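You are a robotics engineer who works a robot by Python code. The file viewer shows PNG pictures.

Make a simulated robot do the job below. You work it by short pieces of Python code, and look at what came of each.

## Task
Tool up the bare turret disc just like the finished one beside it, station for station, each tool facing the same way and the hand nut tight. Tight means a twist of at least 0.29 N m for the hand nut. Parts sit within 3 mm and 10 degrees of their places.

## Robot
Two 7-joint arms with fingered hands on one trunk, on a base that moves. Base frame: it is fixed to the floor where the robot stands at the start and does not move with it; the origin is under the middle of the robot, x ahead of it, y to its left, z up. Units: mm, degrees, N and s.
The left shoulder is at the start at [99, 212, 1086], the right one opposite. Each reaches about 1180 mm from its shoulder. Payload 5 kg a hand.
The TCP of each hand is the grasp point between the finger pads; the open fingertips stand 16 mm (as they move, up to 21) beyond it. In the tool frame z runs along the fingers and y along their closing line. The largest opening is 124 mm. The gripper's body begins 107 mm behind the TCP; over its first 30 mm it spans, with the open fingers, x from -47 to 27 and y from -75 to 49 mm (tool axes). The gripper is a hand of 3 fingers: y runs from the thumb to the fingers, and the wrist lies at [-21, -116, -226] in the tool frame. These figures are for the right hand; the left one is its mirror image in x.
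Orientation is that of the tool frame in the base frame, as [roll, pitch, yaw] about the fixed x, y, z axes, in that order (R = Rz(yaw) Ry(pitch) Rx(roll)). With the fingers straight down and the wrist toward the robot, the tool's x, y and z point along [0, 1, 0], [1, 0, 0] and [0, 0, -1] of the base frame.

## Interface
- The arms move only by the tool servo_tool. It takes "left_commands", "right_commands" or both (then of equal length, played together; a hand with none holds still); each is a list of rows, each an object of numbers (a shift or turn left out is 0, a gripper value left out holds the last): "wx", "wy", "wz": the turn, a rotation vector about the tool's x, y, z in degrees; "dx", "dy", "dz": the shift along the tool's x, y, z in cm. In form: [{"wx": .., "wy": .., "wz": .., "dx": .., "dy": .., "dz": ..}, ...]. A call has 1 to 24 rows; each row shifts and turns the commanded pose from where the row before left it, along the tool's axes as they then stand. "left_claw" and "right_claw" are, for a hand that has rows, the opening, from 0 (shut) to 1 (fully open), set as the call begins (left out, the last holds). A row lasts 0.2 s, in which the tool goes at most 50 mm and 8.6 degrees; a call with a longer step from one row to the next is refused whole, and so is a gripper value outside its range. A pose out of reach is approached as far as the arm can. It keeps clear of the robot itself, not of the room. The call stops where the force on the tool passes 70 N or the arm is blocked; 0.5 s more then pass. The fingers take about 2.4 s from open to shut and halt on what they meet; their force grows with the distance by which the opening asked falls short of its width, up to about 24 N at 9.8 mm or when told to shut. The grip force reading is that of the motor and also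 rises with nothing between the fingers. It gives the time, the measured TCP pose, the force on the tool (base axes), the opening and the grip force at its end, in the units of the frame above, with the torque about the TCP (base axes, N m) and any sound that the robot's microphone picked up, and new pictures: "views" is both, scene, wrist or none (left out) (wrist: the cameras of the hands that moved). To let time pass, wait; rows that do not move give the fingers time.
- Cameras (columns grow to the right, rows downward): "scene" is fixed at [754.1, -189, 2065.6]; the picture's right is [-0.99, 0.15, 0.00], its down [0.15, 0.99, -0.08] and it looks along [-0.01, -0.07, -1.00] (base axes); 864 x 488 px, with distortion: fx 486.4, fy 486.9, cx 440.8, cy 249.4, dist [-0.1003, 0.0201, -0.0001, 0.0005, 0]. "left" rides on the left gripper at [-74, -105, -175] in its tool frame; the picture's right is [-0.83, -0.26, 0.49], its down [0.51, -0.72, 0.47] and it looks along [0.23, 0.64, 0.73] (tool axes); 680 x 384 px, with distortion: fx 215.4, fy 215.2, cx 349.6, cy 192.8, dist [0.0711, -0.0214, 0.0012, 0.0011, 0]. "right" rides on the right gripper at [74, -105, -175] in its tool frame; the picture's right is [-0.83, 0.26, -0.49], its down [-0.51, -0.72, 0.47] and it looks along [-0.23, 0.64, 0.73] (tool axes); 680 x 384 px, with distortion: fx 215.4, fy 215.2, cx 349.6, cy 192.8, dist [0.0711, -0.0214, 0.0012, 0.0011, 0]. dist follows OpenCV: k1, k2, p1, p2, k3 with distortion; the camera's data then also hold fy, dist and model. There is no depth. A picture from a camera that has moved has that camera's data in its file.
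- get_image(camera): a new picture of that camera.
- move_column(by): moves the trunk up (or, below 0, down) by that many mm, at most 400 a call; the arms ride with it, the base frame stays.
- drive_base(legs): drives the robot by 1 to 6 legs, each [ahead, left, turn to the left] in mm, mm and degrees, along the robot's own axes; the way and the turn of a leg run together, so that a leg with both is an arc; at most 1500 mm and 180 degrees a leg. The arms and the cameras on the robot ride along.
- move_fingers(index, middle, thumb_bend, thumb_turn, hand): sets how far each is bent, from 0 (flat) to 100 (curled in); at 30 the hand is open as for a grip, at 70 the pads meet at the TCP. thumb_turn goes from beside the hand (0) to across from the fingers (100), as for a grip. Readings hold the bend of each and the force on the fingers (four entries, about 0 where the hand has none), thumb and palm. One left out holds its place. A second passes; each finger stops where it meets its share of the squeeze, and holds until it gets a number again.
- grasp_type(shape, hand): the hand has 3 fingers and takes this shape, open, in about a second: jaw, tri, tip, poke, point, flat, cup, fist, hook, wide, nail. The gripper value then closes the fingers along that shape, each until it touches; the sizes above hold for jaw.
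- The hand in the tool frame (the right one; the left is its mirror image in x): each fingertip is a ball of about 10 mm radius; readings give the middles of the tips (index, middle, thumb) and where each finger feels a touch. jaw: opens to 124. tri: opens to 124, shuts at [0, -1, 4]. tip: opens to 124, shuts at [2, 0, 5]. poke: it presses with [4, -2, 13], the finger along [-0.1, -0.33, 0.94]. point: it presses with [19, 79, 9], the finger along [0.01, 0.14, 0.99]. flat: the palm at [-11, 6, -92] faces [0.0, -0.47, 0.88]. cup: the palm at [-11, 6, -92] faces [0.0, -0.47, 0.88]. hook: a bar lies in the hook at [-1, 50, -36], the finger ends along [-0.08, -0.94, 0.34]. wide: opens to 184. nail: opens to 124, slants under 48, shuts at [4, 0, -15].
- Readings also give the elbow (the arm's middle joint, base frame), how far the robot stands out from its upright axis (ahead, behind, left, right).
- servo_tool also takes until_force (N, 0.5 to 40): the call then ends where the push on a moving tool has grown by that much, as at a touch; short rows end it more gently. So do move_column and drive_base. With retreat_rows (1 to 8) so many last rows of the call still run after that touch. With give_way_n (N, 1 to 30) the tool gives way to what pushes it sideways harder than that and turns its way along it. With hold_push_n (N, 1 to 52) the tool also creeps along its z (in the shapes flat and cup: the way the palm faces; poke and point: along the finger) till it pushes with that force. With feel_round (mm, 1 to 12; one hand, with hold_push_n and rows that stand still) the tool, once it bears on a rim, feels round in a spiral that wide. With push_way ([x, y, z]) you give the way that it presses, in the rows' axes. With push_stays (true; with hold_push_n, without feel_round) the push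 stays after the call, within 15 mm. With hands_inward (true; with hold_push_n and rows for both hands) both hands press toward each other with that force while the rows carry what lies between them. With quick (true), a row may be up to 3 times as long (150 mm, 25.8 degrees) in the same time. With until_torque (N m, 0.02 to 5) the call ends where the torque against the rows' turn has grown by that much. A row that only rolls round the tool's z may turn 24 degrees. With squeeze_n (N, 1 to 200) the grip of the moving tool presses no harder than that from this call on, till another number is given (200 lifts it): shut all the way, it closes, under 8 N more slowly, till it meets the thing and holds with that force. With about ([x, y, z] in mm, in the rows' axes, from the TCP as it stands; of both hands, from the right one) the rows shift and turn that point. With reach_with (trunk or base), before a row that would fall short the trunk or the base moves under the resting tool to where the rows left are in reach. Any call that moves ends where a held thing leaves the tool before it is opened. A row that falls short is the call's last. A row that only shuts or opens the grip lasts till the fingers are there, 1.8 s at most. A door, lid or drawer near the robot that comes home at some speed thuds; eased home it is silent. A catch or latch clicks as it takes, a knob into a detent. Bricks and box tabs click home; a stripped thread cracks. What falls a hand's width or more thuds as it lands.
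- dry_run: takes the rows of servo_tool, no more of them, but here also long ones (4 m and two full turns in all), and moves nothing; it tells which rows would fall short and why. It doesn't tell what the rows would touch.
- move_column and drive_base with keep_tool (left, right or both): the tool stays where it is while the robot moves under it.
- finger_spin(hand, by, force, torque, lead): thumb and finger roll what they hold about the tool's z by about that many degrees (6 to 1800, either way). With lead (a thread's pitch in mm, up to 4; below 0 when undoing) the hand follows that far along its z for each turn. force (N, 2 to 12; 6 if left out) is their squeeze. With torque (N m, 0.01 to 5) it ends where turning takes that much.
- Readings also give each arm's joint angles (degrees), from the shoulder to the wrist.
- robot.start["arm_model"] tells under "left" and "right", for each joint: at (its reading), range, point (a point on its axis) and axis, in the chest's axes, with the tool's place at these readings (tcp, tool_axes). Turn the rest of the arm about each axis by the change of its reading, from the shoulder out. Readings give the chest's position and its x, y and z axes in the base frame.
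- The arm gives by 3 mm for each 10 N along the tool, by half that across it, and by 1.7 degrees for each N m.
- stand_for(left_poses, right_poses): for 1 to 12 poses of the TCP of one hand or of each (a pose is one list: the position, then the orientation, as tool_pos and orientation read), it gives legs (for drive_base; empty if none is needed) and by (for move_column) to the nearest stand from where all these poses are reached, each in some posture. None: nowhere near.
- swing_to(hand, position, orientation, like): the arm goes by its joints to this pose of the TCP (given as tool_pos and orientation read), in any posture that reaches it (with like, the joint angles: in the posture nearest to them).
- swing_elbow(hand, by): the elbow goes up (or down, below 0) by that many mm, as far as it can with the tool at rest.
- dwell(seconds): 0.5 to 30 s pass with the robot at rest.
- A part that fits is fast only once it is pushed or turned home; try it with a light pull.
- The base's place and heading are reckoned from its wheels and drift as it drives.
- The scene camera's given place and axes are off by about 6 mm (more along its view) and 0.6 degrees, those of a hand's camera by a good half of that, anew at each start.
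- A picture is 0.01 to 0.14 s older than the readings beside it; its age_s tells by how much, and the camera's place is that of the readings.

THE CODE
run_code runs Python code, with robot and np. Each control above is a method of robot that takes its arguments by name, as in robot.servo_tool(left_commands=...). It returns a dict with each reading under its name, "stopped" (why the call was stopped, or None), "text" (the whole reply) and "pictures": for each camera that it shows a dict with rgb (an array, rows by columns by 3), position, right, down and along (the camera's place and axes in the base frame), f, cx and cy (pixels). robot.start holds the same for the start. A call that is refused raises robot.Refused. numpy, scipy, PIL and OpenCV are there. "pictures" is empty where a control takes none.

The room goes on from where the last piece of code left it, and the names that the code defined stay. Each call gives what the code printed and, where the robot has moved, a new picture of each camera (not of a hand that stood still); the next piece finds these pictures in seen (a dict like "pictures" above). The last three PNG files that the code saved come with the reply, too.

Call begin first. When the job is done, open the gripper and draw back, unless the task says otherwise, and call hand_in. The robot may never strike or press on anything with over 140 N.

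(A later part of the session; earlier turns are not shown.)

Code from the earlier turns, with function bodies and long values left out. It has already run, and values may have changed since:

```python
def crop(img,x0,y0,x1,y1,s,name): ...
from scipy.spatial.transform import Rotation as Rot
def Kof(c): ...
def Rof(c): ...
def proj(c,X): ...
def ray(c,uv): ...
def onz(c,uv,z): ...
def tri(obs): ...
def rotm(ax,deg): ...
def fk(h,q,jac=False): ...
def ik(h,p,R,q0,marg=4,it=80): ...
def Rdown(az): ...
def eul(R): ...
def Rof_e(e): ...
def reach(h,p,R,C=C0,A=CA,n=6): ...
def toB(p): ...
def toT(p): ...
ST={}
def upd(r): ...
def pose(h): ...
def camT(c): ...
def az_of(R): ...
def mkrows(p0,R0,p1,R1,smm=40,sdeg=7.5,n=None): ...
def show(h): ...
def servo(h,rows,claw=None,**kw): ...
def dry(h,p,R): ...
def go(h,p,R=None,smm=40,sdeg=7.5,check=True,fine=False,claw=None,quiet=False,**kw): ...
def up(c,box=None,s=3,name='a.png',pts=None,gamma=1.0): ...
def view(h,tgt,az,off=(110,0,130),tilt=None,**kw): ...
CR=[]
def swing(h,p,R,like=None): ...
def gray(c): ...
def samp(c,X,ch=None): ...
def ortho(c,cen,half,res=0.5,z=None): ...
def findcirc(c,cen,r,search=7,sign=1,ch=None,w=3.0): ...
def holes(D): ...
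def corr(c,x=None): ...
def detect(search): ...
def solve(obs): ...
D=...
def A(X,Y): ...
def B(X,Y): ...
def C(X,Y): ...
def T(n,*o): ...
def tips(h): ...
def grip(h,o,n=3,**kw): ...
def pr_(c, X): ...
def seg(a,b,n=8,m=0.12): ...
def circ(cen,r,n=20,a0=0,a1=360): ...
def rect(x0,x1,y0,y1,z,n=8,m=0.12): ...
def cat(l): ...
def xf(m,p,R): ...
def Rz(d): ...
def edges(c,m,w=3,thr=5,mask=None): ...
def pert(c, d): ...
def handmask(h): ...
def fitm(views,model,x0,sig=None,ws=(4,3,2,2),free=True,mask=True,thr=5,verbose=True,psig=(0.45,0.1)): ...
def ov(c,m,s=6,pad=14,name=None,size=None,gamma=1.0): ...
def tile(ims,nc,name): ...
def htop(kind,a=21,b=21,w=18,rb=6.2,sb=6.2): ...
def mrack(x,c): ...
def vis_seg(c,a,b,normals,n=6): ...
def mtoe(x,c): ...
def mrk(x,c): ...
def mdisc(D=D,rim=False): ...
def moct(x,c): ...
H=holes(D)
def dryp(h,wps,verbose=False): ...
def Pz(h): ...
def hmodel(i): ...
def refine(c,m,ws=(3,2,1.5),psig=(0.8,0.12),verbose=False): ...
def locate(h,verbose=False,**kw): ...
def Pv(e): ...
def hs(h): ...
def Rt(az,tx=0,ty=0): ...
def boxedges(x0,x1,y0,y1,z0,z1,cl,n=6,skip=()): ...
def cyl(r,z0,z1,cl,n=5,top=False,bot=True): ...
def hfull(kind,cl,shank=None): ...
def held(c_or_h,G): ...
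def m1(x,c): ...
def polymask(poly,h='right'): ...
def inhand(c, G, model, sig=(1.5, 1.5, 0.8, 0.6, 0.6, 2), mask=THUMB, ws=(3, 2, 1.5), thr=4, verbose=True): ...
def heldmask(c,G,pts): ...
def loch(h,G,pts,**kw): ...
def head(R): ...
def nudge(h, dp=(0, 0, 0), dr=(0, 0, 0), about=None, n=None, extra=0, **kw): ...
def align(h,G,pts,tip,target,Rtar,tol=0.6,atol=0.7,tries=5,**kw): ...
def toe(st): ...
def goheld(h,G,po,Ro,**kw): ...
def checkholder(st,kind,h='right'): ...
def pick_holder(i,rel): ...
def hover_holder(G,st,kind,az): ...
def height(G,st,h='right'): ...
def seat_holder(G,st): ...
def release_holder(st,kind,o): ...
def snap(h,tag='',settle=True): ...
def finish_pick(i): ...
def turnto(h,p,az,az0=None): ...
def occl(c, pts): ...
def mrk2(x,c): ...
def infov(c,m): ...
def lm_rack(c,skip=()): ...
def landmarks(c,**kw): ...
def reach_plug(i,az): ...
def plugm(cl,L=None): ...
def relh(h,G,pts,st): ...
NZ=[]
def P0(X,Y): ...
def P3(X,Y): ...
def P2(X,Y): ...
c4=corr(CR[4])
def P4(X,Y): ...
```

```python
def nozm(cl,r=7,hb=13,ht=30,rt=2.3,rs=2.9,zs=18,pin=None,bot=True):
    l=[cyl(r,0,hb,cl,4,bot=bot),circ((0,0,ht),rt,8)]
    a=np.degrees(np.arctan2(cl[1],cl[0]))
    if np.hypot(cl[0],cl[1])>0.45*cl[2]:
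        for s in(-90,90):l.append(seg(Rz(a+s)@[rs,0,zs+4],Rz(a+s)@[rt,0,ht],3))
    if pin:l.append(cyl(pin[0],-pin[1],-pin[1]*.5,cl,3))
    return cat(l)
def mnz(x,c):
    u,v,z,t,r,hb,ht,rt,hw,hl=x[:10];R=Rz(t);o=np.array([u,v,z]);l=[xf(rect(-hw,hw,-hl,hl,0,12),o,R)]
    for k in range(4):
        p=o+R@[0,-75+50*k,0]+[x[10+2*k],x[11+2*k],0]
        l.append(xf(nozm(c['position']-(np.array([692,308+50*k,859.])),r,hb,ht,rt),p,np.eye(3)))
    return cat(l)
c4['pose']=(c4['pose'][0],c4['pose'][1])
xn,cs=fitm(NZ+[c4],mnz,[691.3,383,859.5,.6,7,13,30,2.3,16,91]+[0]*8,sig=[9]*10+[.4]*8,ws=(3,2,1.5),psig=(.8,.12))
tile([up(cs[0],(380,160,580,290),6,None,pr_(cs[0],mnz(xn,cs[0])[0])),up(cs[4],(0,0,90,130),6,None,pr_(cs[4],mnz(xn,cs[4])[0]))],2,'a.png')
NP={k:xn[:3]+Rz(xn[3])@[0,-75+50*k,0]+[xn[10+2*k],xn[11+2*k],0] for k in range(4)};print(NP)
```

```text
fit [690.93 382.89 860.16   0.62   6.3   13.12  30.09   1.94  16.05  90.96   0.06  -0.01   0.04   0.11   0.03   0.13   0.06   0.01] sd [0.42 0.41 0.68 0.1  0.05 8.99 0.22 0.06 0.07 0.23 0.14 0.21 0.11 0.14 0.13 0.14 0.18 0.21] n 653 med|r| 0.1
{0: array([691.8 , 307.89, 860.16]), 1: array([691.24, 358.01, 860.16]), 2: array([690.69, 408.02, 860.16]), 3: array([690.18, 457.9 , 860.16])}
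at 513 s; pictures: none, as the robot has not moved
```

View /workdir/runs/start0/a.png

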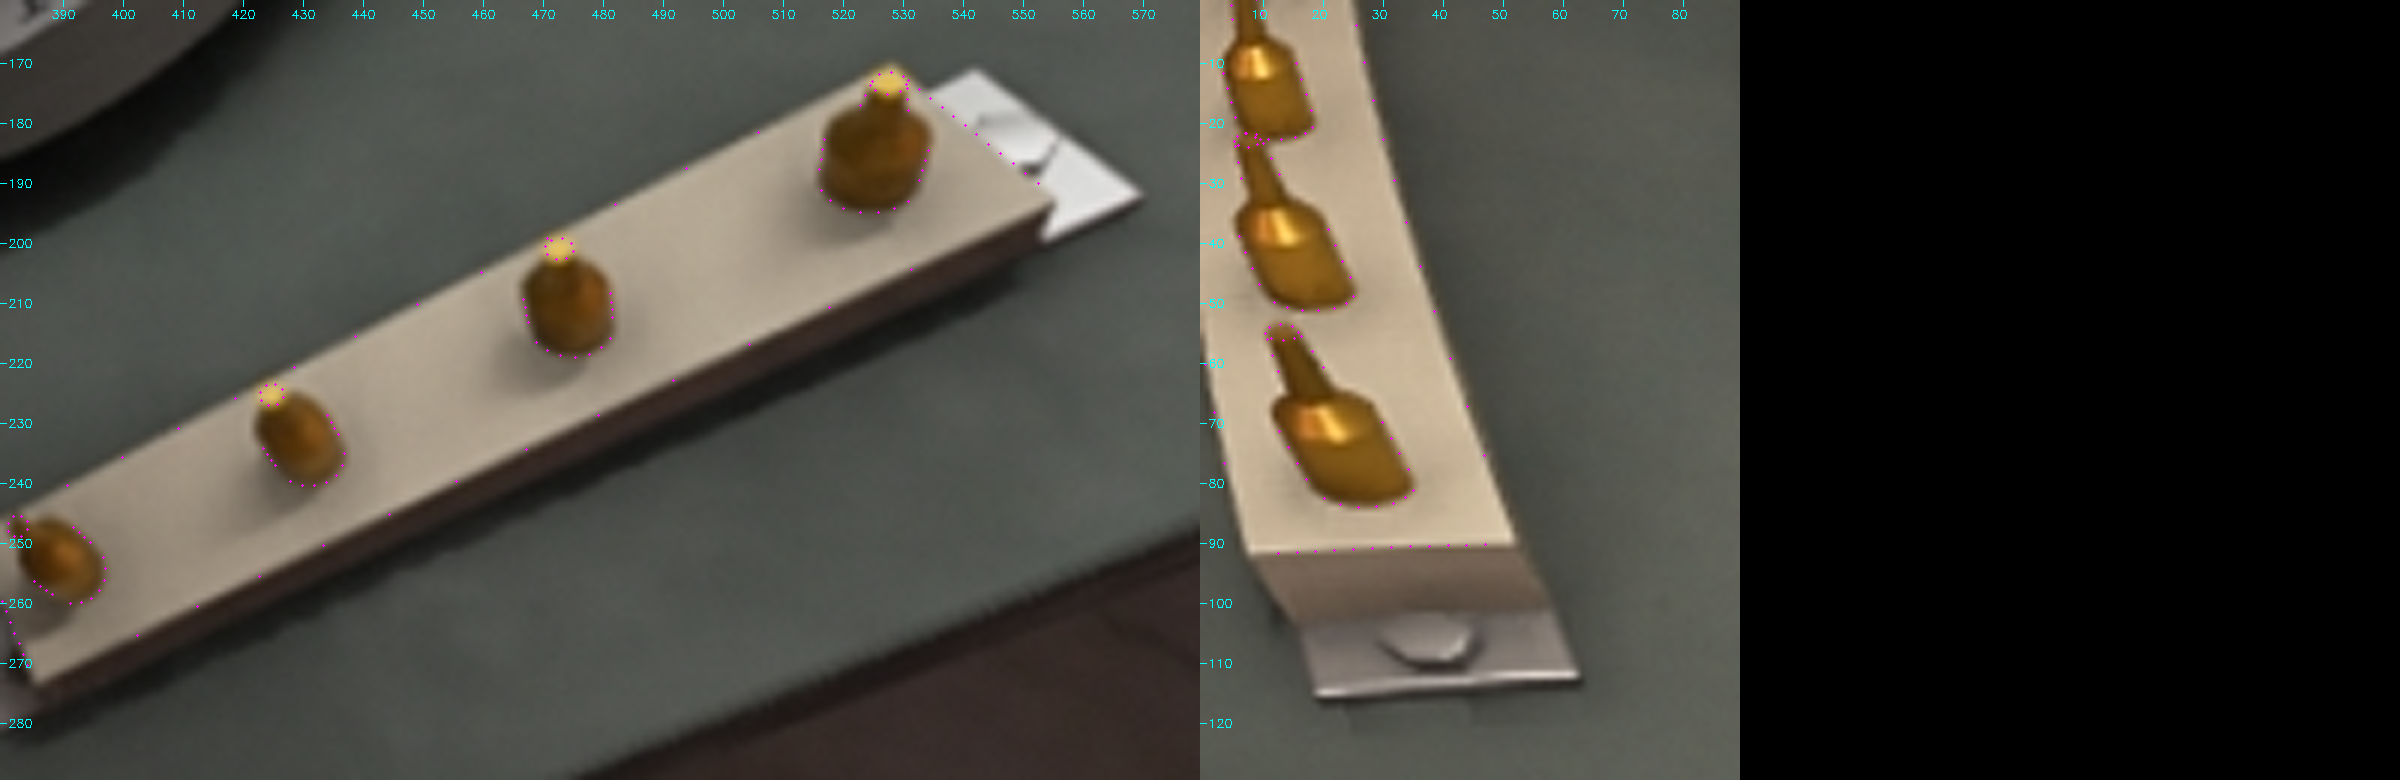

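```python
def nzaz(k):return (D[3]+180+45*(k-1)+180)%360-180
go('left',[670,380,980],-10);go('left',[691,308,980],-45)
for k in (1.5,4.5,5.5,6.5):
    a=nzaz(k);x,y,_=H[k];print(k,a,dryp('left',[((691,308,1000),-45),((x,y,1000),Rt(a,-4)),((x,y,925),Rt(a,-4))]))
grip('left',0.0,n=5);print(tips('left'),ST['left_opening'],ST.get('left_touch'))
a=[]
for k in range(4):
    grip('left',0.1,n=2);grip('left',0.04,n=2);a.append(tips('left'))
print(np.mean(a,0),ST['left_opening'])
c=snap('left');p,R=c['pose'];ov(c,np.mean(a,0)[[0,2]]@R.T+p,12,size=70,name='a.png');
```

```text
left p=[667.9 379.3 980.2] az=-9.9 z=[ 0.  0. -1.] F=[ 0.3  0.3 -0.2] M=[-0.02 -0.03  0.06] open=31.1 gf=0.0 elbow=[ 342.  791. 1303.] q=[126, 74, -117, 140, 46, -59, 68] t=515.0 stop=None
left p=[693.9 308.2 980.7] az=-44.7 z=[-0. -0. -1.] F=[0.4 0.1 0.3] M=[ 0.   -0.01  0.05] open=31.1 gf=0.1 elbow=[ 400.  764. 1330.] q=[128, 66, -120, 130, 68, -40, 28] t=516.6 stop=None
1.5 -156.87899774391576 every row is in reach
4.5 -21.87899774391576 every row is in reach
5.5 23.12100225608424 every row is in reach
6.5 68.12100225608424 every row is in reach
[[ -4.5   4.7   5.3]
 [ 12.8  -4.  -67.9]
 [  0.9  -8.    2.7]] 0.0 None
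[[ -3.22  10.5    4.58]
 [ 12.7   -4.3  -58.05]
 [  0.1  -12.28   3.17]] 4.1
at 529 s; pictures: scene, left, a.png
```

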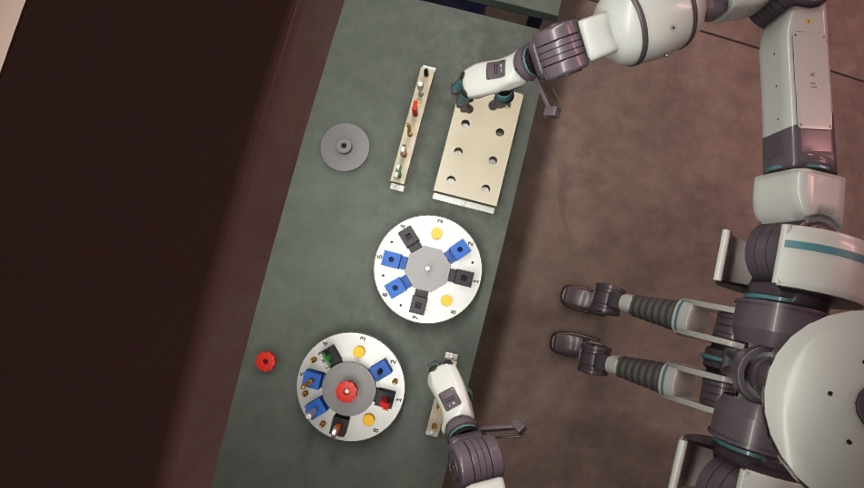

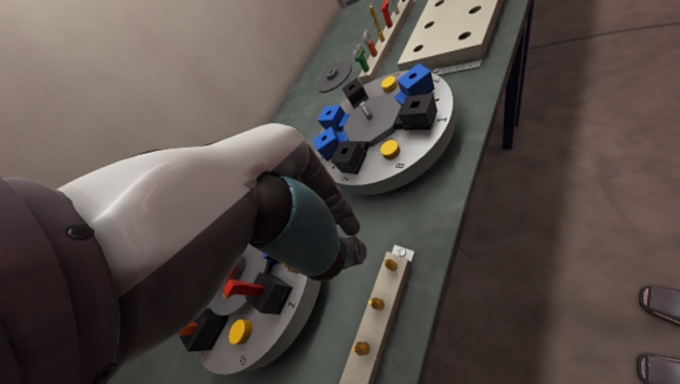

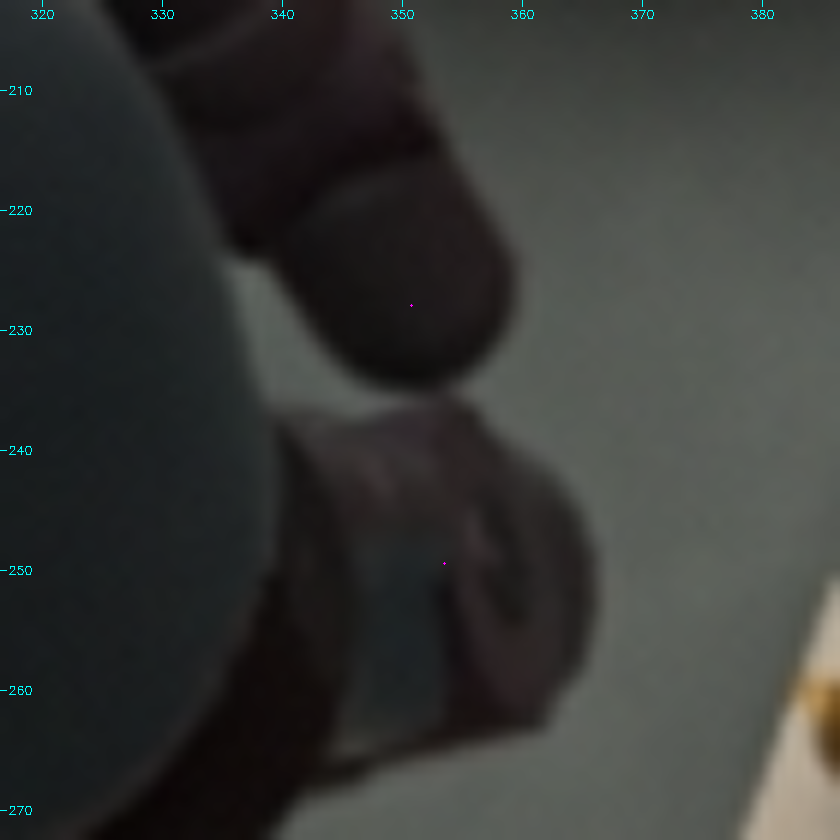

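```python
PIN=np.array([-1.6,-0.2,3.9])
NZIN={0:True,1:True,2:True,3:True}
def lm_noz(c,skip=()):
    l=[xf(rect(-xn[8],xn[8],-xn[9],xn[9],0,16),xn[:3],Rz(xn[3]))]
    for k,p in NP.items():
        if k in skip:continue
        l.append(xf(nozm(c['position']-p,6.3,13,30.1,1.95),p,np.eye(3)) if NZIN[k] else circ(p,2.9,8))
    m=infov(c,cat(l));m2=landmarks(c)
    return cat([m,m2])
def reach_noz(k,az=-45,hg=23.5):
    h='left';R=Rt(az,-3.5);tg=NP[k]+[0,0,hg]-R@PIN
    go(h,[tg[0],tg[1],950],R,smm=25);grip(h,0.13,n=2)
    go(h,tg+[0,0,22],R,smm=15,quiet=True)
    for it in range(2):
        for j in range(4):
            c=snap(h);e=refine(c,lm_noz(c,(k,)));err=tg+[0,0,22*(1-it)]-e['pose'][0];print('  err',err.round(2),e['q'])
            if np.linalg.norm(err[:2])<(1.5 if it==0 else 0.8) and abs(err[2])<(2 if it==0 else 1.0) or j==3:break
            nudge(h,err*.8)
        if it==0:
            r=nudge(h,err*.5+[0,0,-22],n=8,until_force=2.5)
            if r['stopped']:show(h);hs(h);raise RuntimeError('touch')
    ov(e,xf(nozm(e['position']-NP[k],6.3,13,30.1,1.95),NP[k],np.eye(3)),12,size=60,name='a.png',gamma=.7)
    return e
e=reach_noz(0)
```

```text
left p=[691.9 306.5 949.3] az=-45.2 z=[ 0.04 -0.04 -1.  ] F=[-0.1  0.5  0.9] M=[0.01 0.   0.01] open=6.5 gf=0.1 elbow=[ 397.  769. 1311.] q=[123, 67, -120, 130, 60, -35, 30] t=529.5 stop=None
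  err [ 0.31 -1.61 -1.32] (408, 0.21)
  err [ 0.13 -0.61 -0.43] (406, 0.21)
  err [ 0.5   0.36 -0.97] (412, 0.21)
at 535 s; pictures: scene, left, a.png
```

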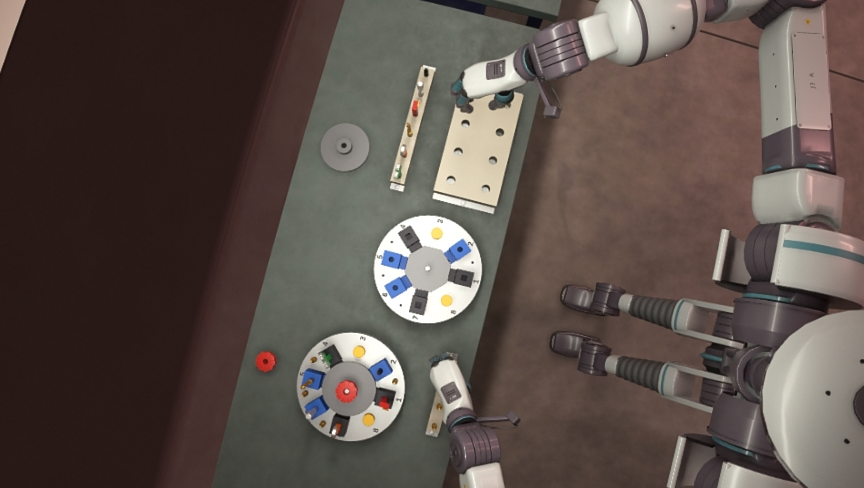

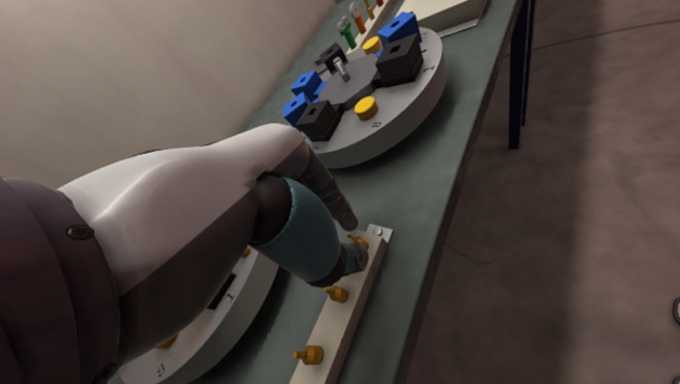

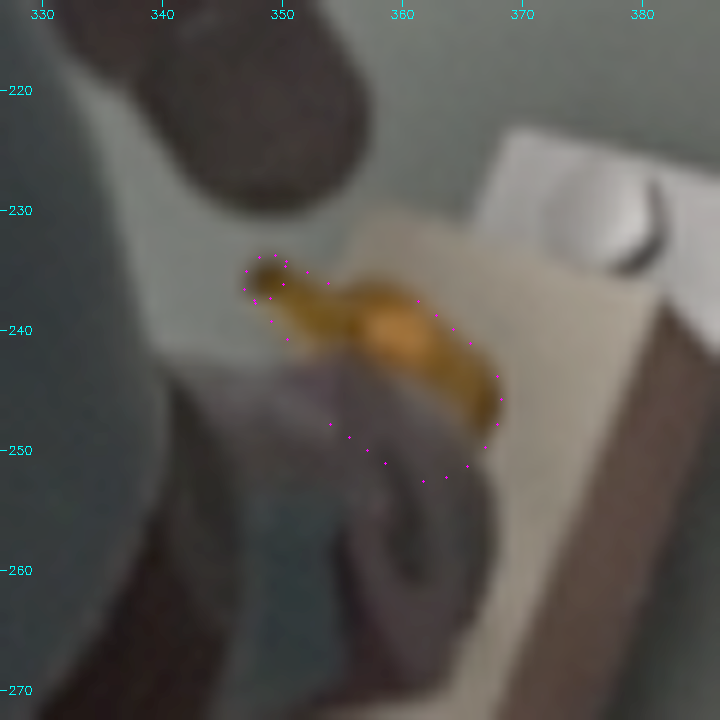

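```python
grip('left',0.004,n=6,squeeze_n=12);show('left');hs('left')
c=snap('left');e=refine(c,lm_noz(c,(0,)));print(Pv(e))
Gn=(e['pose'][1].T@(NP[0]-e['pose'][0]),e['pose'][1].T@Rz(0));print(Gn[0])
def nzov(c,G,pin=None,s=12,size=60):
    po,Ro=held(c,G);return ov(c,xf(nozm(Ro.T@(c['position']-po),6.3,13,30.1,1.95,pin=pin),po,Ro),s,size=size,gamma=.7)
i1=nzov(e,Gn)
r=nudge('left',(0,0,6),n=4,until_force=6);show('left');hs('left')
i2=nzov(snap('left'),Gn);tile([i1,i2],2,'a.png')
```

```text
left p=[692.1 309.2 886.9] az=-45.2 z=[ 0.04 -0.05 -1.  ] F=[ 0.1  0.5 -0.1] M=[-0.01 -0.02  0.01] open=2.8 gf=5.1 elbow=[ 408.  765. 1278.] q=[116, 65, -120, 127, 50, -31, 35] t=537.5 stop=None
  fingers [3.8, 0.0, 0.0, 0.0, 3.6, 0.1] [[-4.4, 10.0, 4.9], [13.1, -2.7, -69.7], [-0.8, -11.1, 3.0]] [[-2.0, 2.8, 5.7], None, [-0.6, -2.8, 5.5]] | []
[692.42 308.73 888.56 -45.28   2.5   -2.68]
[-0.98 -1.65 28.36]
left p=[694.  308.3 892.6] az=-45.2 z=[ 0.04 -0.05 -1.  ] F=[-0.5 -0.5  0.7] M=[-0.01  0.03 -0.02] open=2.8 gf=5.2 elbow=[ 406.  766. 1283.] q=[117, 65, -120, 128, 52, -31, 34] t=539.2 stop=None
  fingers [3.6, 0.0, 0.0, 0.0, 3.7, 0.1] [[-4.4, 10.0, 4.9], [13.1, -2.7, -69.7], [-0.8, -11.1, 3.0]] [[-1.9, 3.1, 4.7], None, [-0.9, -2.7, 4.9]] | []
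at 540 s; pictures: scene, left, a.png
```

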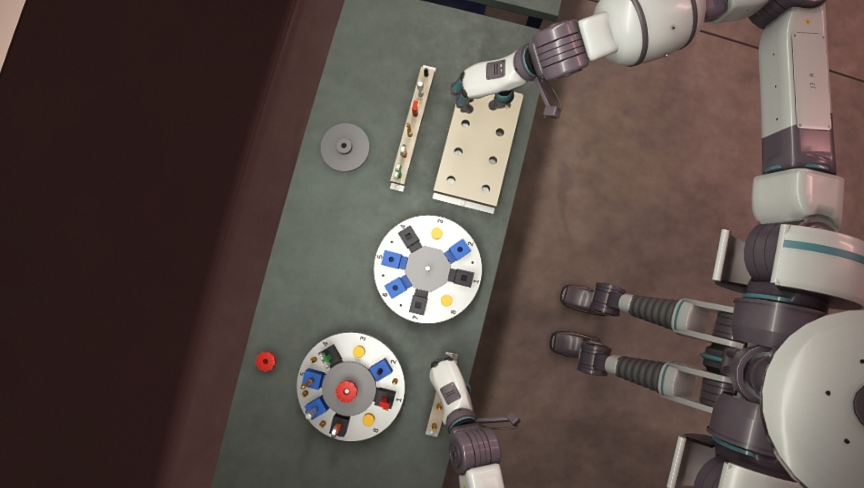

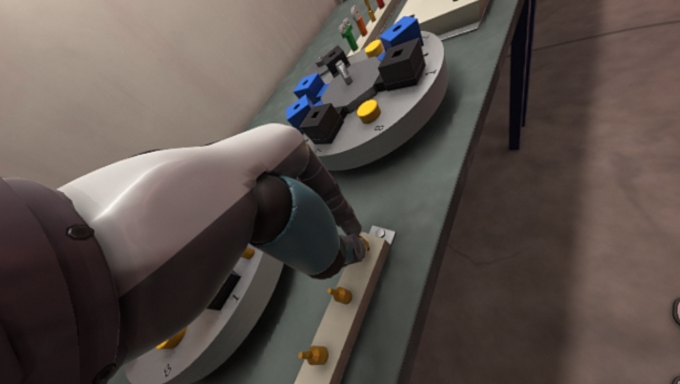

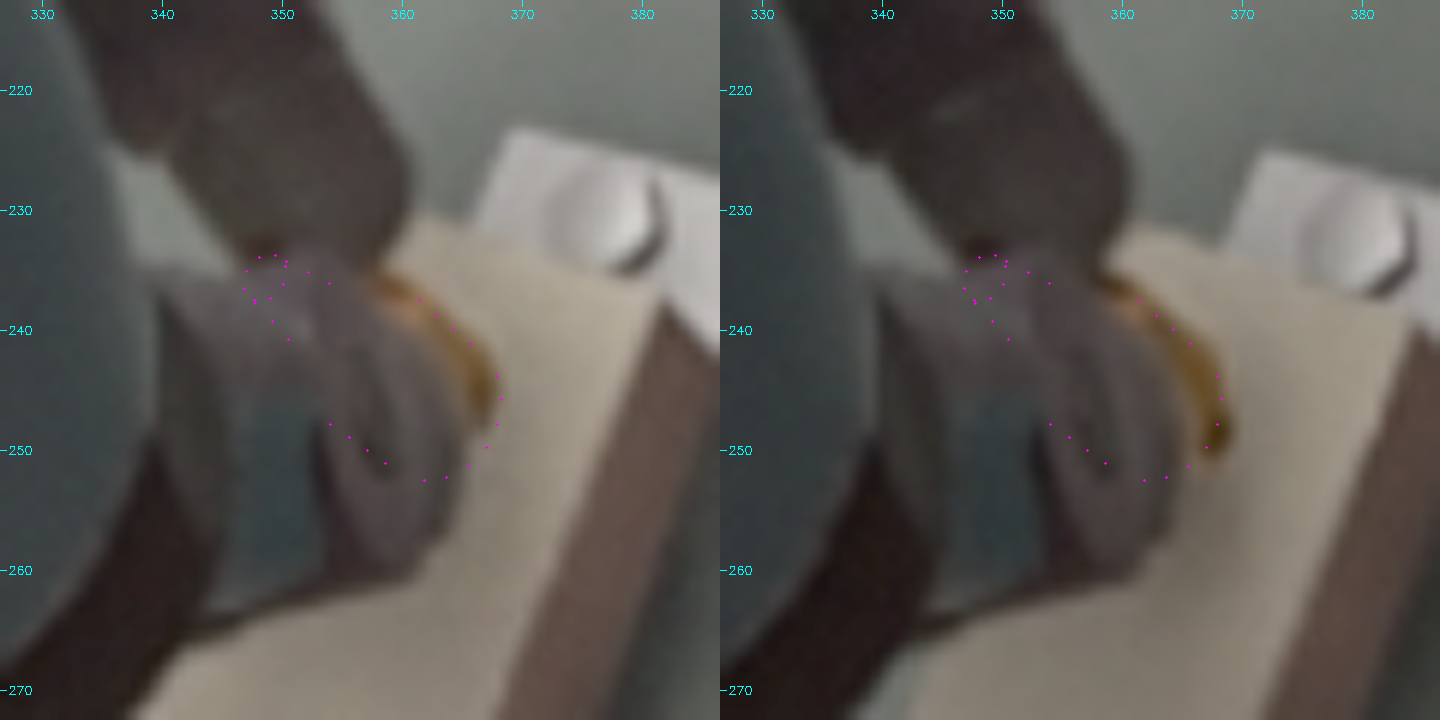

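```python
grip('left',0.0,n=4,squeeze_n=10);show('left');hs('left')
i1=nzov(snap('left'),Gn)
r=nudge('left',(0,0,16),n=8,until_force=6);show('left');hs('left');NZIN[0]=False
i2=nzov(snap('left'),Gn,pin=(2.5,10));tile([i1,i2],2,'a.png')
```

```text
left p=[693.9 308.3 892.5] az=-45.2 z=[ 0.04 -0.05 -1.  ] F=[ 0.1 -0.1 -1. ] M=[-0.01  0.03  0.01] open=1.8 gf=4.1 elbow=[ 406.  766. 1283.] q=[117, 65, -120, 128, 51, -31, 34] t=540.6 stop=None
  fingers [3.7, 0.1, 0.0, 0.0, 3.5, 0.1] [[-2.5, 9.9, 4.9], [12.7, -2.9, -68.6], [-0.8, -11.3, 3.1]] [[-1.8, 2.8, 5.0], None, [-0.4, -3.1, 6.9]] | []
left p=[692.3 308.5 905.9] az=-45.1 z=[ 0.04 -0.05 -1.  ] F=[-2.3  0.7 -4.8] M=[-0.1  -0.17  0.01] open=0.0 gf=9.7 elbow=[ 404.  766. 1290.] q=[119, 66, -120, 128, 54, -32, 33] t=543.3 stop=None
  fingers [6.3, 0.0, 0.0, 0.1, 6.3, 0.0] [[-3.1, 9.2, 5.3], [13.6, -1.7, -71.5], [-0.3, -10.7, 4.0]] [[-2.4, 1.6, 4.6], None, [-1.2, -3.4, 4.1]] | []
at 544 s; pictures: scene, left, a.png
```

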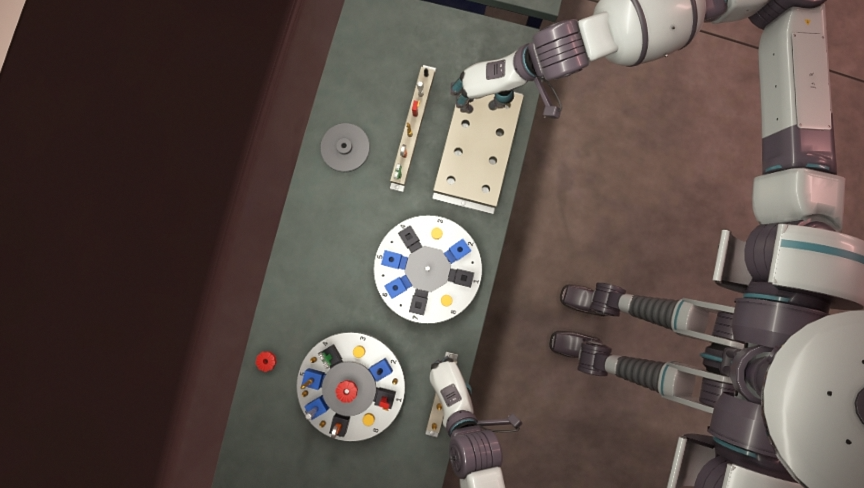

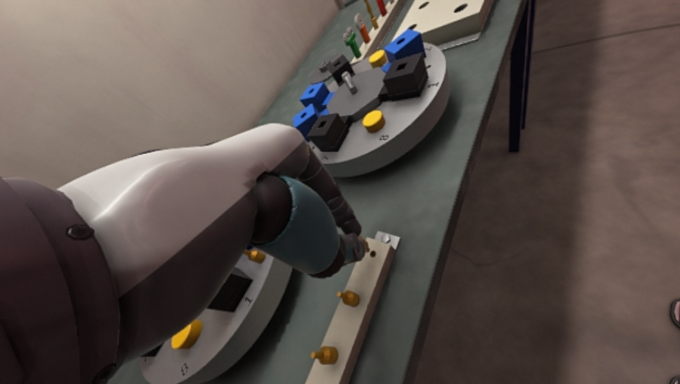

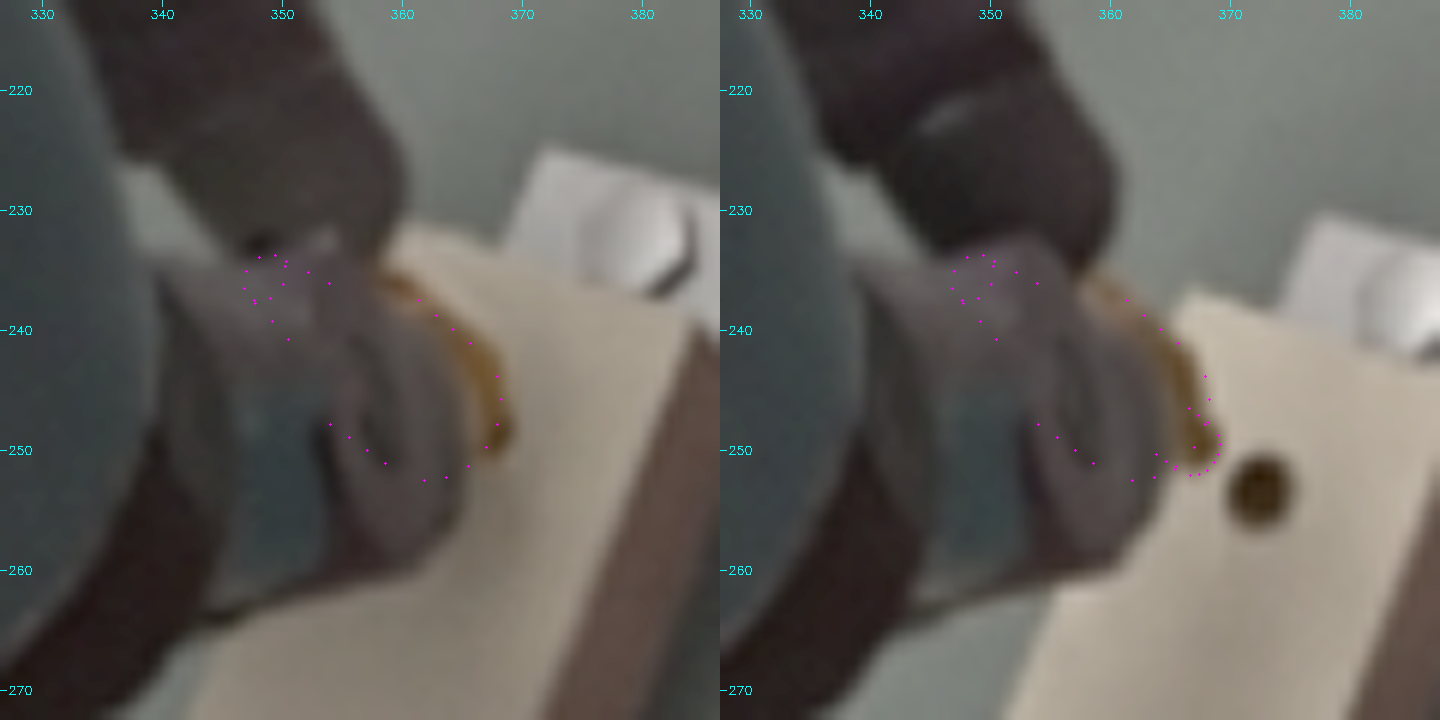

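```python
r=upd(robot.dwell(seconds=1.5));print('\n'.join(l for l in r['text'].split('\n') if not l.startswith('right')))
```

```text
time_s: 545.3
left_tool_pos: [758.7, 18.1, 909.2]
left_orientation: [176.3, 0.3, 22.2]
left_wrist_force: [-0.6, 1.2, 0.5]
left_mean force: [0.0, -0.09, -0.07]
left_moment: [0.01, 0.02, 0.0]
left_opening: 2.9
left_gripper_force: 4.5
left_shape: tip
left_bend: [69.0, 99.0, 69.0, 100.0]
left_finger forces: [3.7, 0.1, 0.0, 0.0, 4.0, 0.0]
left_fingertips: [[-3.2, 10.4, 4.9], [12.8, -2.8, -68.1], [0.7, -10.8, 2.5]]
left_touch: [[-0.5, 3.8, 4.5], -, [0.3, -3.8, 5.0]]
left_joint angles: [118.9, 65.8, -120.5, 128.4, 53.7, -31.8, 33.3]
left_elbow: [664.2, 555.5, 1292.7]
trunk travel left (down, up): [-476.0, 88.0]
robot x, y, heading: [168.2, 66.9, -21.4]
stands out: [716.0, 260.0, 724.0, 764.0]
chest position: [207.3, 50.7, 1295.2]
chest axes: [[0.8585, -0.3371, -0.3864], [0.3655, 0.9308, 0.0], [0.3597, -0.1412, 0.9223]]
at 545 s; pictures: scene
```

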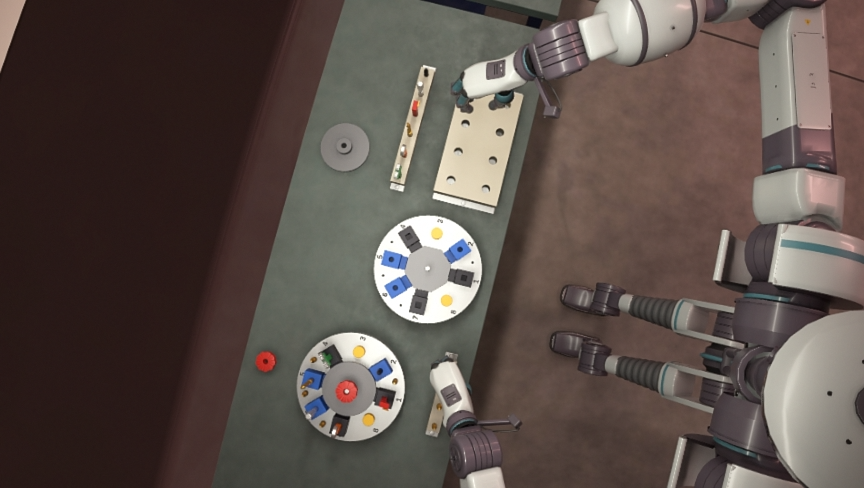

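```python
p,R=pose('left');go('left',[p[0],p[1],1000],smm=20);hs('left')
Rn=lambda az:Rz(az+45)
goheld('left',Gn,[740,130,965],Rn(-45),smm=20);hs('left')
go('right',[780,-150,1030],Rt(55,-20))
go('right',[790,-10,1000],Rt(55,-20))
a=snap('left');a=refine(a,landmarks(a),verbose=True)
b=snap('right');b=refine(b,landmarks(b),verbose=True)
po,Ro=held(a,Gn)
i1=nzov(a,Gn,pin=(2.5,10));i2=ov(b,xf(nozm(Ro.T@(b['position']-po),6.3,13,30.1,1.95,pin=(2.5,10)),po,Ro),12,size=60,gamma=.7);tile([i1,i2],2,'a.png')
```

```text
left p=[692.4 309.1 998.1] az=-45.1 z=[ 0.04 -0.05 -1.  ] F=[-0.4 -0.1 -0.4] M=[-0.01 -0.    0.03] open=2.9 gf=4.7 elbow=[ 381.  776. 1322.] q=[128, 68, -118, 132, 68, -38, 26] t=546.8 stop=None
  fingers [3.7, 0.0, 0.1, 0.0, 3.8, 0.0] [[-3.2, 10.4, 4.9], [12.8, -2.8, -68.1], [0.7, -10.8, 2.5]] [[-0.9, 2.7, 5.1], None, [-0.1, -1.7, 4.2]] | []
left p=[741.6 131.  994.6] az=-45.2 z=[ 0.05 -0.05 -1.  ] F=[ 0.3 -0.3 -0.5] M=[ 0.02  0.01 -0.02] open=1.1 gf=4.6 elbow=[ 551.  650. 1336.] q=[122, 43, -111, 124, 55, -43, 52] t=549.3 stop=None
  fingers [3.9, 0.0, 0.1, 0.1, 4.0, 0.0] [[-3.2, 10.4, 4.9], [12.8, -2.8, -68.1], [0.2, -11.2, 3.6]] [[-1.5, 1.9, 4.8], None, [0.7, -2.6, 4.7]] | []
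right p=[ 782.1 -150.1 1030.9] az=54.8 z=[ 0.2   0.28 -0.94] F=[-0.3  0.9  0.2] M=[-0.01 -0.01 -0.04] open=31.0 gf=0.1 elbow=[ 325. -551. 1272.] q=[108, 80, -96, 116, 116, -29, -38] t=551.2 stop=None
right p=[786.8  -9.1 999.6] az=55.1 z=[ 0.19  0.28 -0.94] F=[ 0.4 -0.8  0.7] M=[ 0.01 -0.03  0.  ] open=31.0 gf=0.1 elbow=[ 422. -506. 1271.] q=[112, 67, -104, 120, 82, -21, 0] t=552.6 stop=None
refine d [ 0.17 -0.43  0.32 -0.02 -0.06 -0.06] sd [0.24 0.22 0.45 0.1  0.11 0.09] (155, 0.19)
refine d [ 0.24  0.06  0.65 -0.06  0.03  0.04] sd [0.18 0.18 0.31 0.08 0.08 0.07] (299, 0.16)
at 554 s; pictures: scene, right, left, a.png
```

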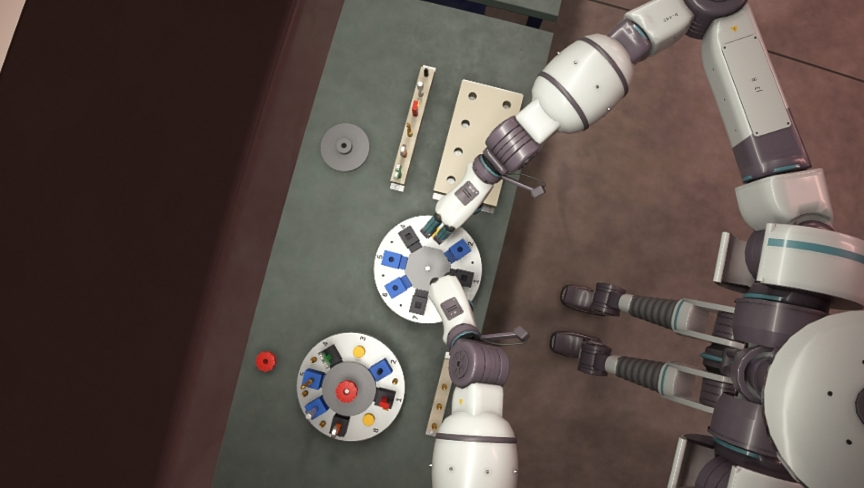

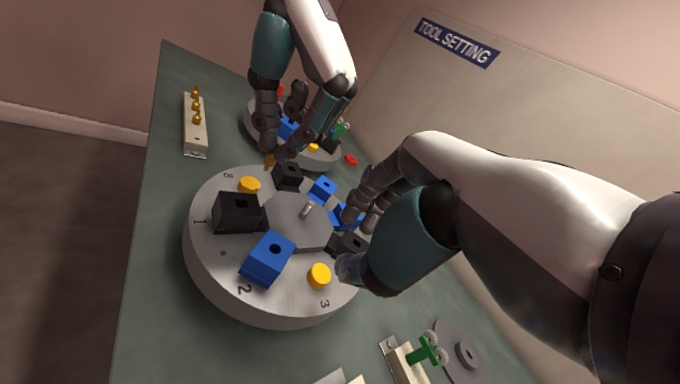

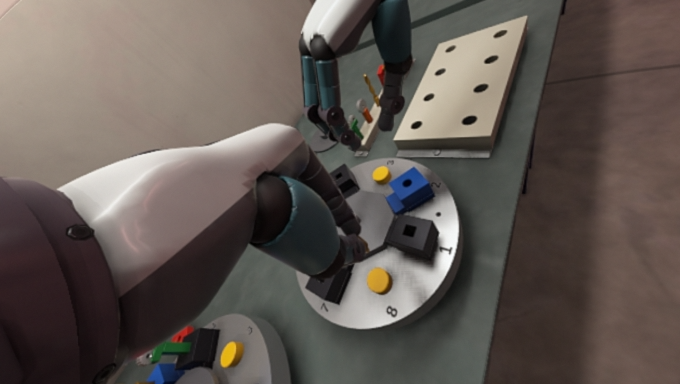

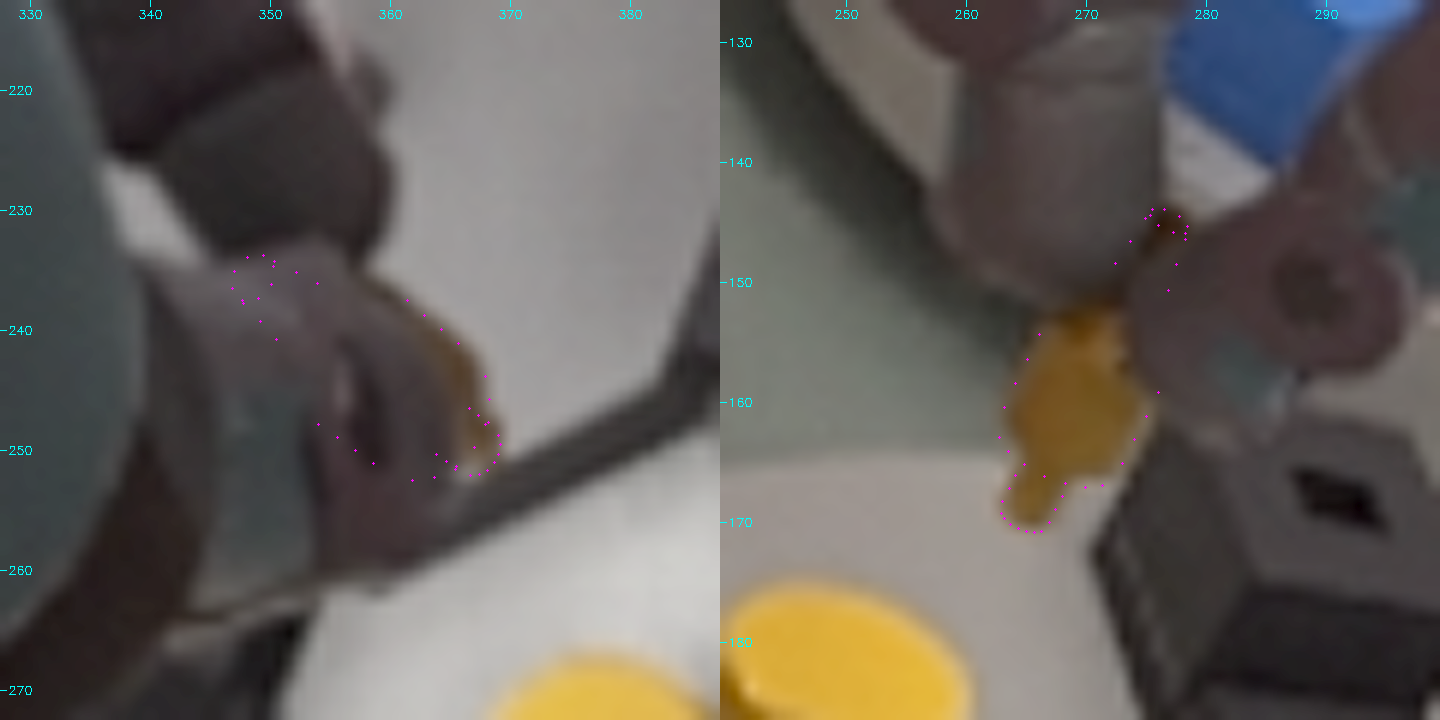

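```python
LM=polymask([(699-x,y) for x,y in [(330,200),(360,215),(362,232),(357,238),(362,241),(365.5,247),(365.5,254),(362,265),(330,275)]],'left')|polymask([(369,225),(385,200),(680,150),(680,384),(370,300)],'left')
def twoview(a,b,G,model,ma,sig=(1,1,1,3,3,.01),about=(0,0,0),mb=None):
    a=dict(a);b=dict(b);a['mask']=ma;b['mask']=mb;ab=np.array(about,float)
    def GG(x):
        dR=Rot.from_rotvec(np.radians(x[3:])).as_matrix();piv=G[0]+G[1]@ab
        return piv+dR@(G[0]-piv)+x[:3],dR@G[1]
    po,Ro=held(a,G);ms={c['id']:model(Ro.T@(c['position']-po),c is a) for c in(a,b)}
    x,_=fitm([a,b],lambda x,c:xf(ms[c['id']],*held(a,GG(x))),np.zeros(6),sig=sig,free=False,mask='own',ws=(2.5,2,1.5),thr=4)
    return GG(x),[xf(ms[c['id']],*held(a,GG(x))) for c in(a,b)]
def nzlow(cl,own):
    return cat([cyl(6.3,0,12,cl,4,bot=not own),cyl(2.4,-10,-5,cl,3)])
Gn2,ms=twoview(a,b,Gn,nzlow,LM,about=(0,0,24));print(Gn2[0],Gn2[0]+Gn2[1]@[0,0,-10],Gn[0]+Gn[1]@[0,0,-10])
Gn=Gn2
go('right',[800,-200,1040],Rt(55,-10))
NBOX=[(x,y,z) for x in(-7,7) for y in(-7,7) for z in(-10,30)]
def upright(G,az):
    # orientation of the held part such that the hand's heading is az and the part stands upright
    R=G[1].T;return Rz(az-az_of(R))
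def hover_noz(G,k,gap=3):
    az=nzaz(k);Ro=upright(G,az);R=Ro@G[1].T;p0,R0=pose('left')
    if abs(az-az_of(R0))>90:
        goheld('left',G,(held('left',G)[0]*[1,1,0]+H[k]*[1,1,0])/2+[0,0,975],upright(G,(az+az_of(R0))/2),smm=20,quiet=True)
    goheld('left',G,H[k]*[1,1,0]+[0,0,975],Ro,smm=20)
    goheld('left',G,H[k]+[0,0,10+18],Ro,smm=12,quiet=True)
    align('left',G,NBOX,(0,0,-10),H[k]+[0,0,18],Ro,tol=1.5,tries=2,atol=1)
    r=nudge('left',(0,0,gap-18),n=6,until_force=2.5)
    if r['stopped']:show('left');hs('left');raise RuntimeError('touch')
    return Ro
def lookn(G,k,name='a.png'):
    e=loch('left',G,NBOX);po,Ro=held(e,G);pt=po+Ro@[0,0,-10]
    print('  tip rel',(pt-H[k]).round(2),e['q'])
    im=ov(e,cat([xf(nzlow(Ro.T@(e['position']-po),True),po,Ro),circ(H[k],2.9,16)]),16,size=40,gamma=.7,name=name)
    return pt-H[k]
Ro=hover_noz(Gn,5.5)
align('left',Gn,NBOX,(0,0,-10),H[5.5]+[0,0,3],Ro,tol=0.4,tries=8,atol=1)
lookn(Gn,5.5);hs('left')
```

```text
fit [ 0.02  0.22 -0.78  0.01 -1.31 -0.  ] sd [0.55 0.53 0.34 1.19 1.28 0.01] n 41 med|r| 0.2
[-1.51 -1.44 27.57] [-1.72 -2.08 37.55] [-0.96 -2.29 38.34]
right p=[ 800.1 -202.3 1042.4] az=55.1 z=[ 0.1   0.15 -0.98] F=[-0.4 -0.2 -0.3] M=[-0.01  0.04 -0.03] open=31.0 gf=0.2 elbow=[ 337. -543. 1280.] q=[113, 78, -96, 109, 114, -43, -36] t=555.1 stop=None
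left p=[ 904.5  133.6 1002.8] az=23.0 z=[ 0.05  0.05 -1.  ] F=[-0.1 -0.  -0.4] M=[-0.01 -0.    0.  ] open=1.7 gf=4.6 elbow=[ 637.  502. 1320.] q=[117, 23, -104, 100, 52, -87, 104] t=557.7 stop=None
  align 0 err [ 2.6  1.6 -1.6] rot [ 0.21 -0.29 -0.29] (177, 0.25)
  align 1 err [-0.14 -0.18  0.44] rot [-0.01  0.11  0.15] (178, 0.23)
  align 0 err [ 1.21 -0.29  0.75] rot [0.03 0.12 0.14] (171, 0.26)
  align 1 err [ 0.53 -0.53  0.25] rot [0.04 0.09 0.12] (170, 0.24)
  align 2 err [-0.25 -0.    0.35] rot [-0.26 -0.28 -0.22] (171, 0.23)
  tip rel [0.22 0.1  2.69] (171, 0.23)
  fingers [3.6, 0.0, 0.1, 0.0, 3.6, 0.0] [[-3.9, 9.5, 6.2], [13.0, -2.6, -68.0], [0.8, -11.2, 4.0]] [[-0.5, 2.7, 6.0], None, [0.4, -1.5, 5.4]] | []
at 566 s; pictures: scene, right, left, a.png
```

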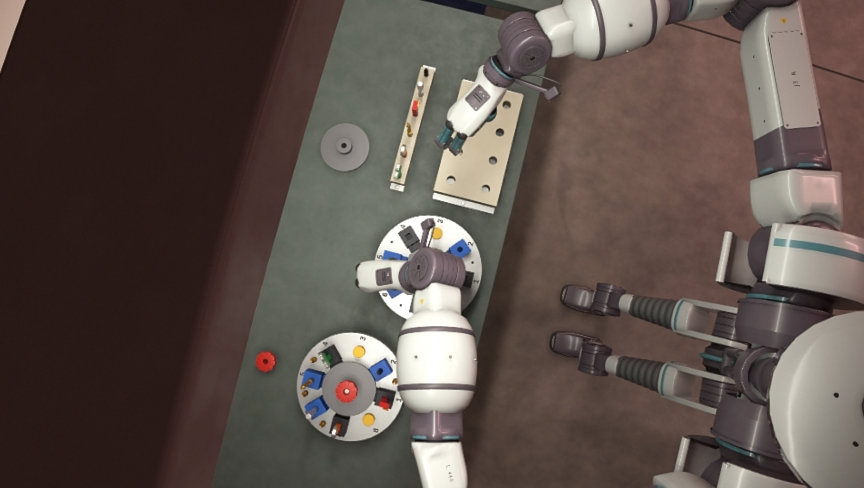

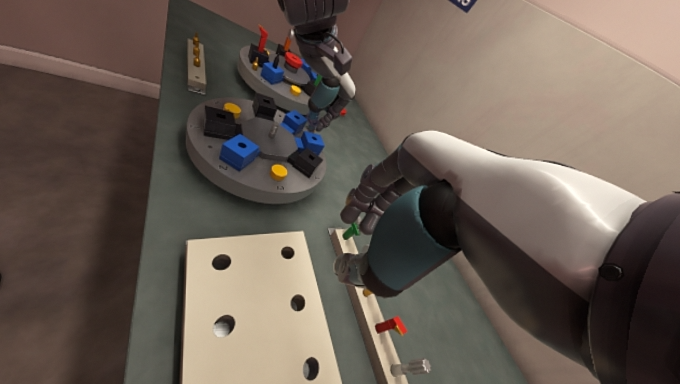

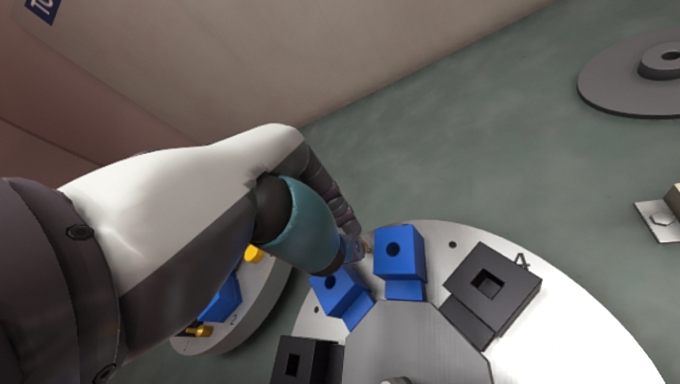

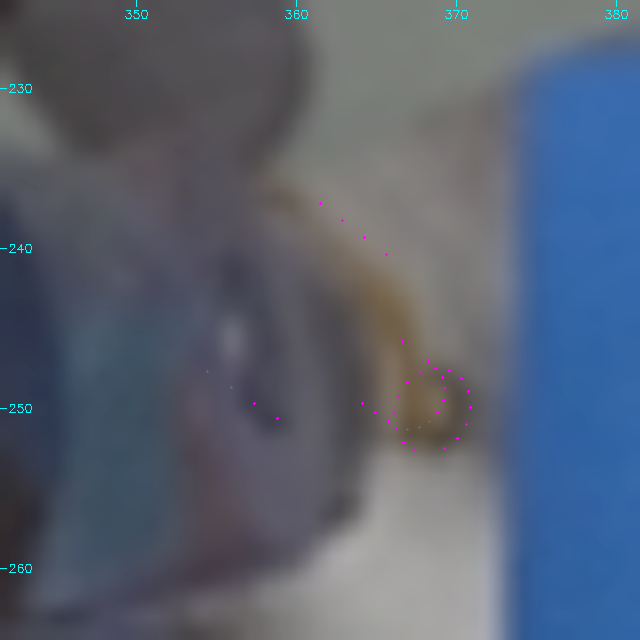

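```python
r=nudge('left',(0,0,-13),n=13,until_force=1.5);show('left');hs('left')
lookn(Gn,5.5);
```

```text
left p=[903.6 133.2 935.2] az=23.2 z=[ 0.05  0.04 -1.  ] F=[ 0.1  0.6 -0.1] M=[ 0.02 -0.01  0.  ] open=2.6 gf=4.9 elbow=[ 637.  495. 1282.] q=[112, 22, -107, 98, 47, -84, 106] t=567.5 stop=stopped in row 5 (left hand): the force on the tool changed by as much as was asked; the commanded pose now lies on the row's line, as far along as the tool got
  fingers [4.1, 0.0, 0.1, 0.0, 3.9, 0.0] [[-3.7, 9.2, 4.3], [13.0, -2.6, -68.0], [0.2, -11.8, 3.0]] [[0.0, 1.5, 5.3], None, [-0.1, -4.0, 3.8]] | ["stopped in row 5 (left hand): the force on the tool changed by as much as was asked; the commanded pose now lies on the row's line, as far along as the tool got"]
  tip rel [ 0.09 -0.09 -0.8 ] (168, 0.27)
at 568 s; pictures: scene, left, a.png
```

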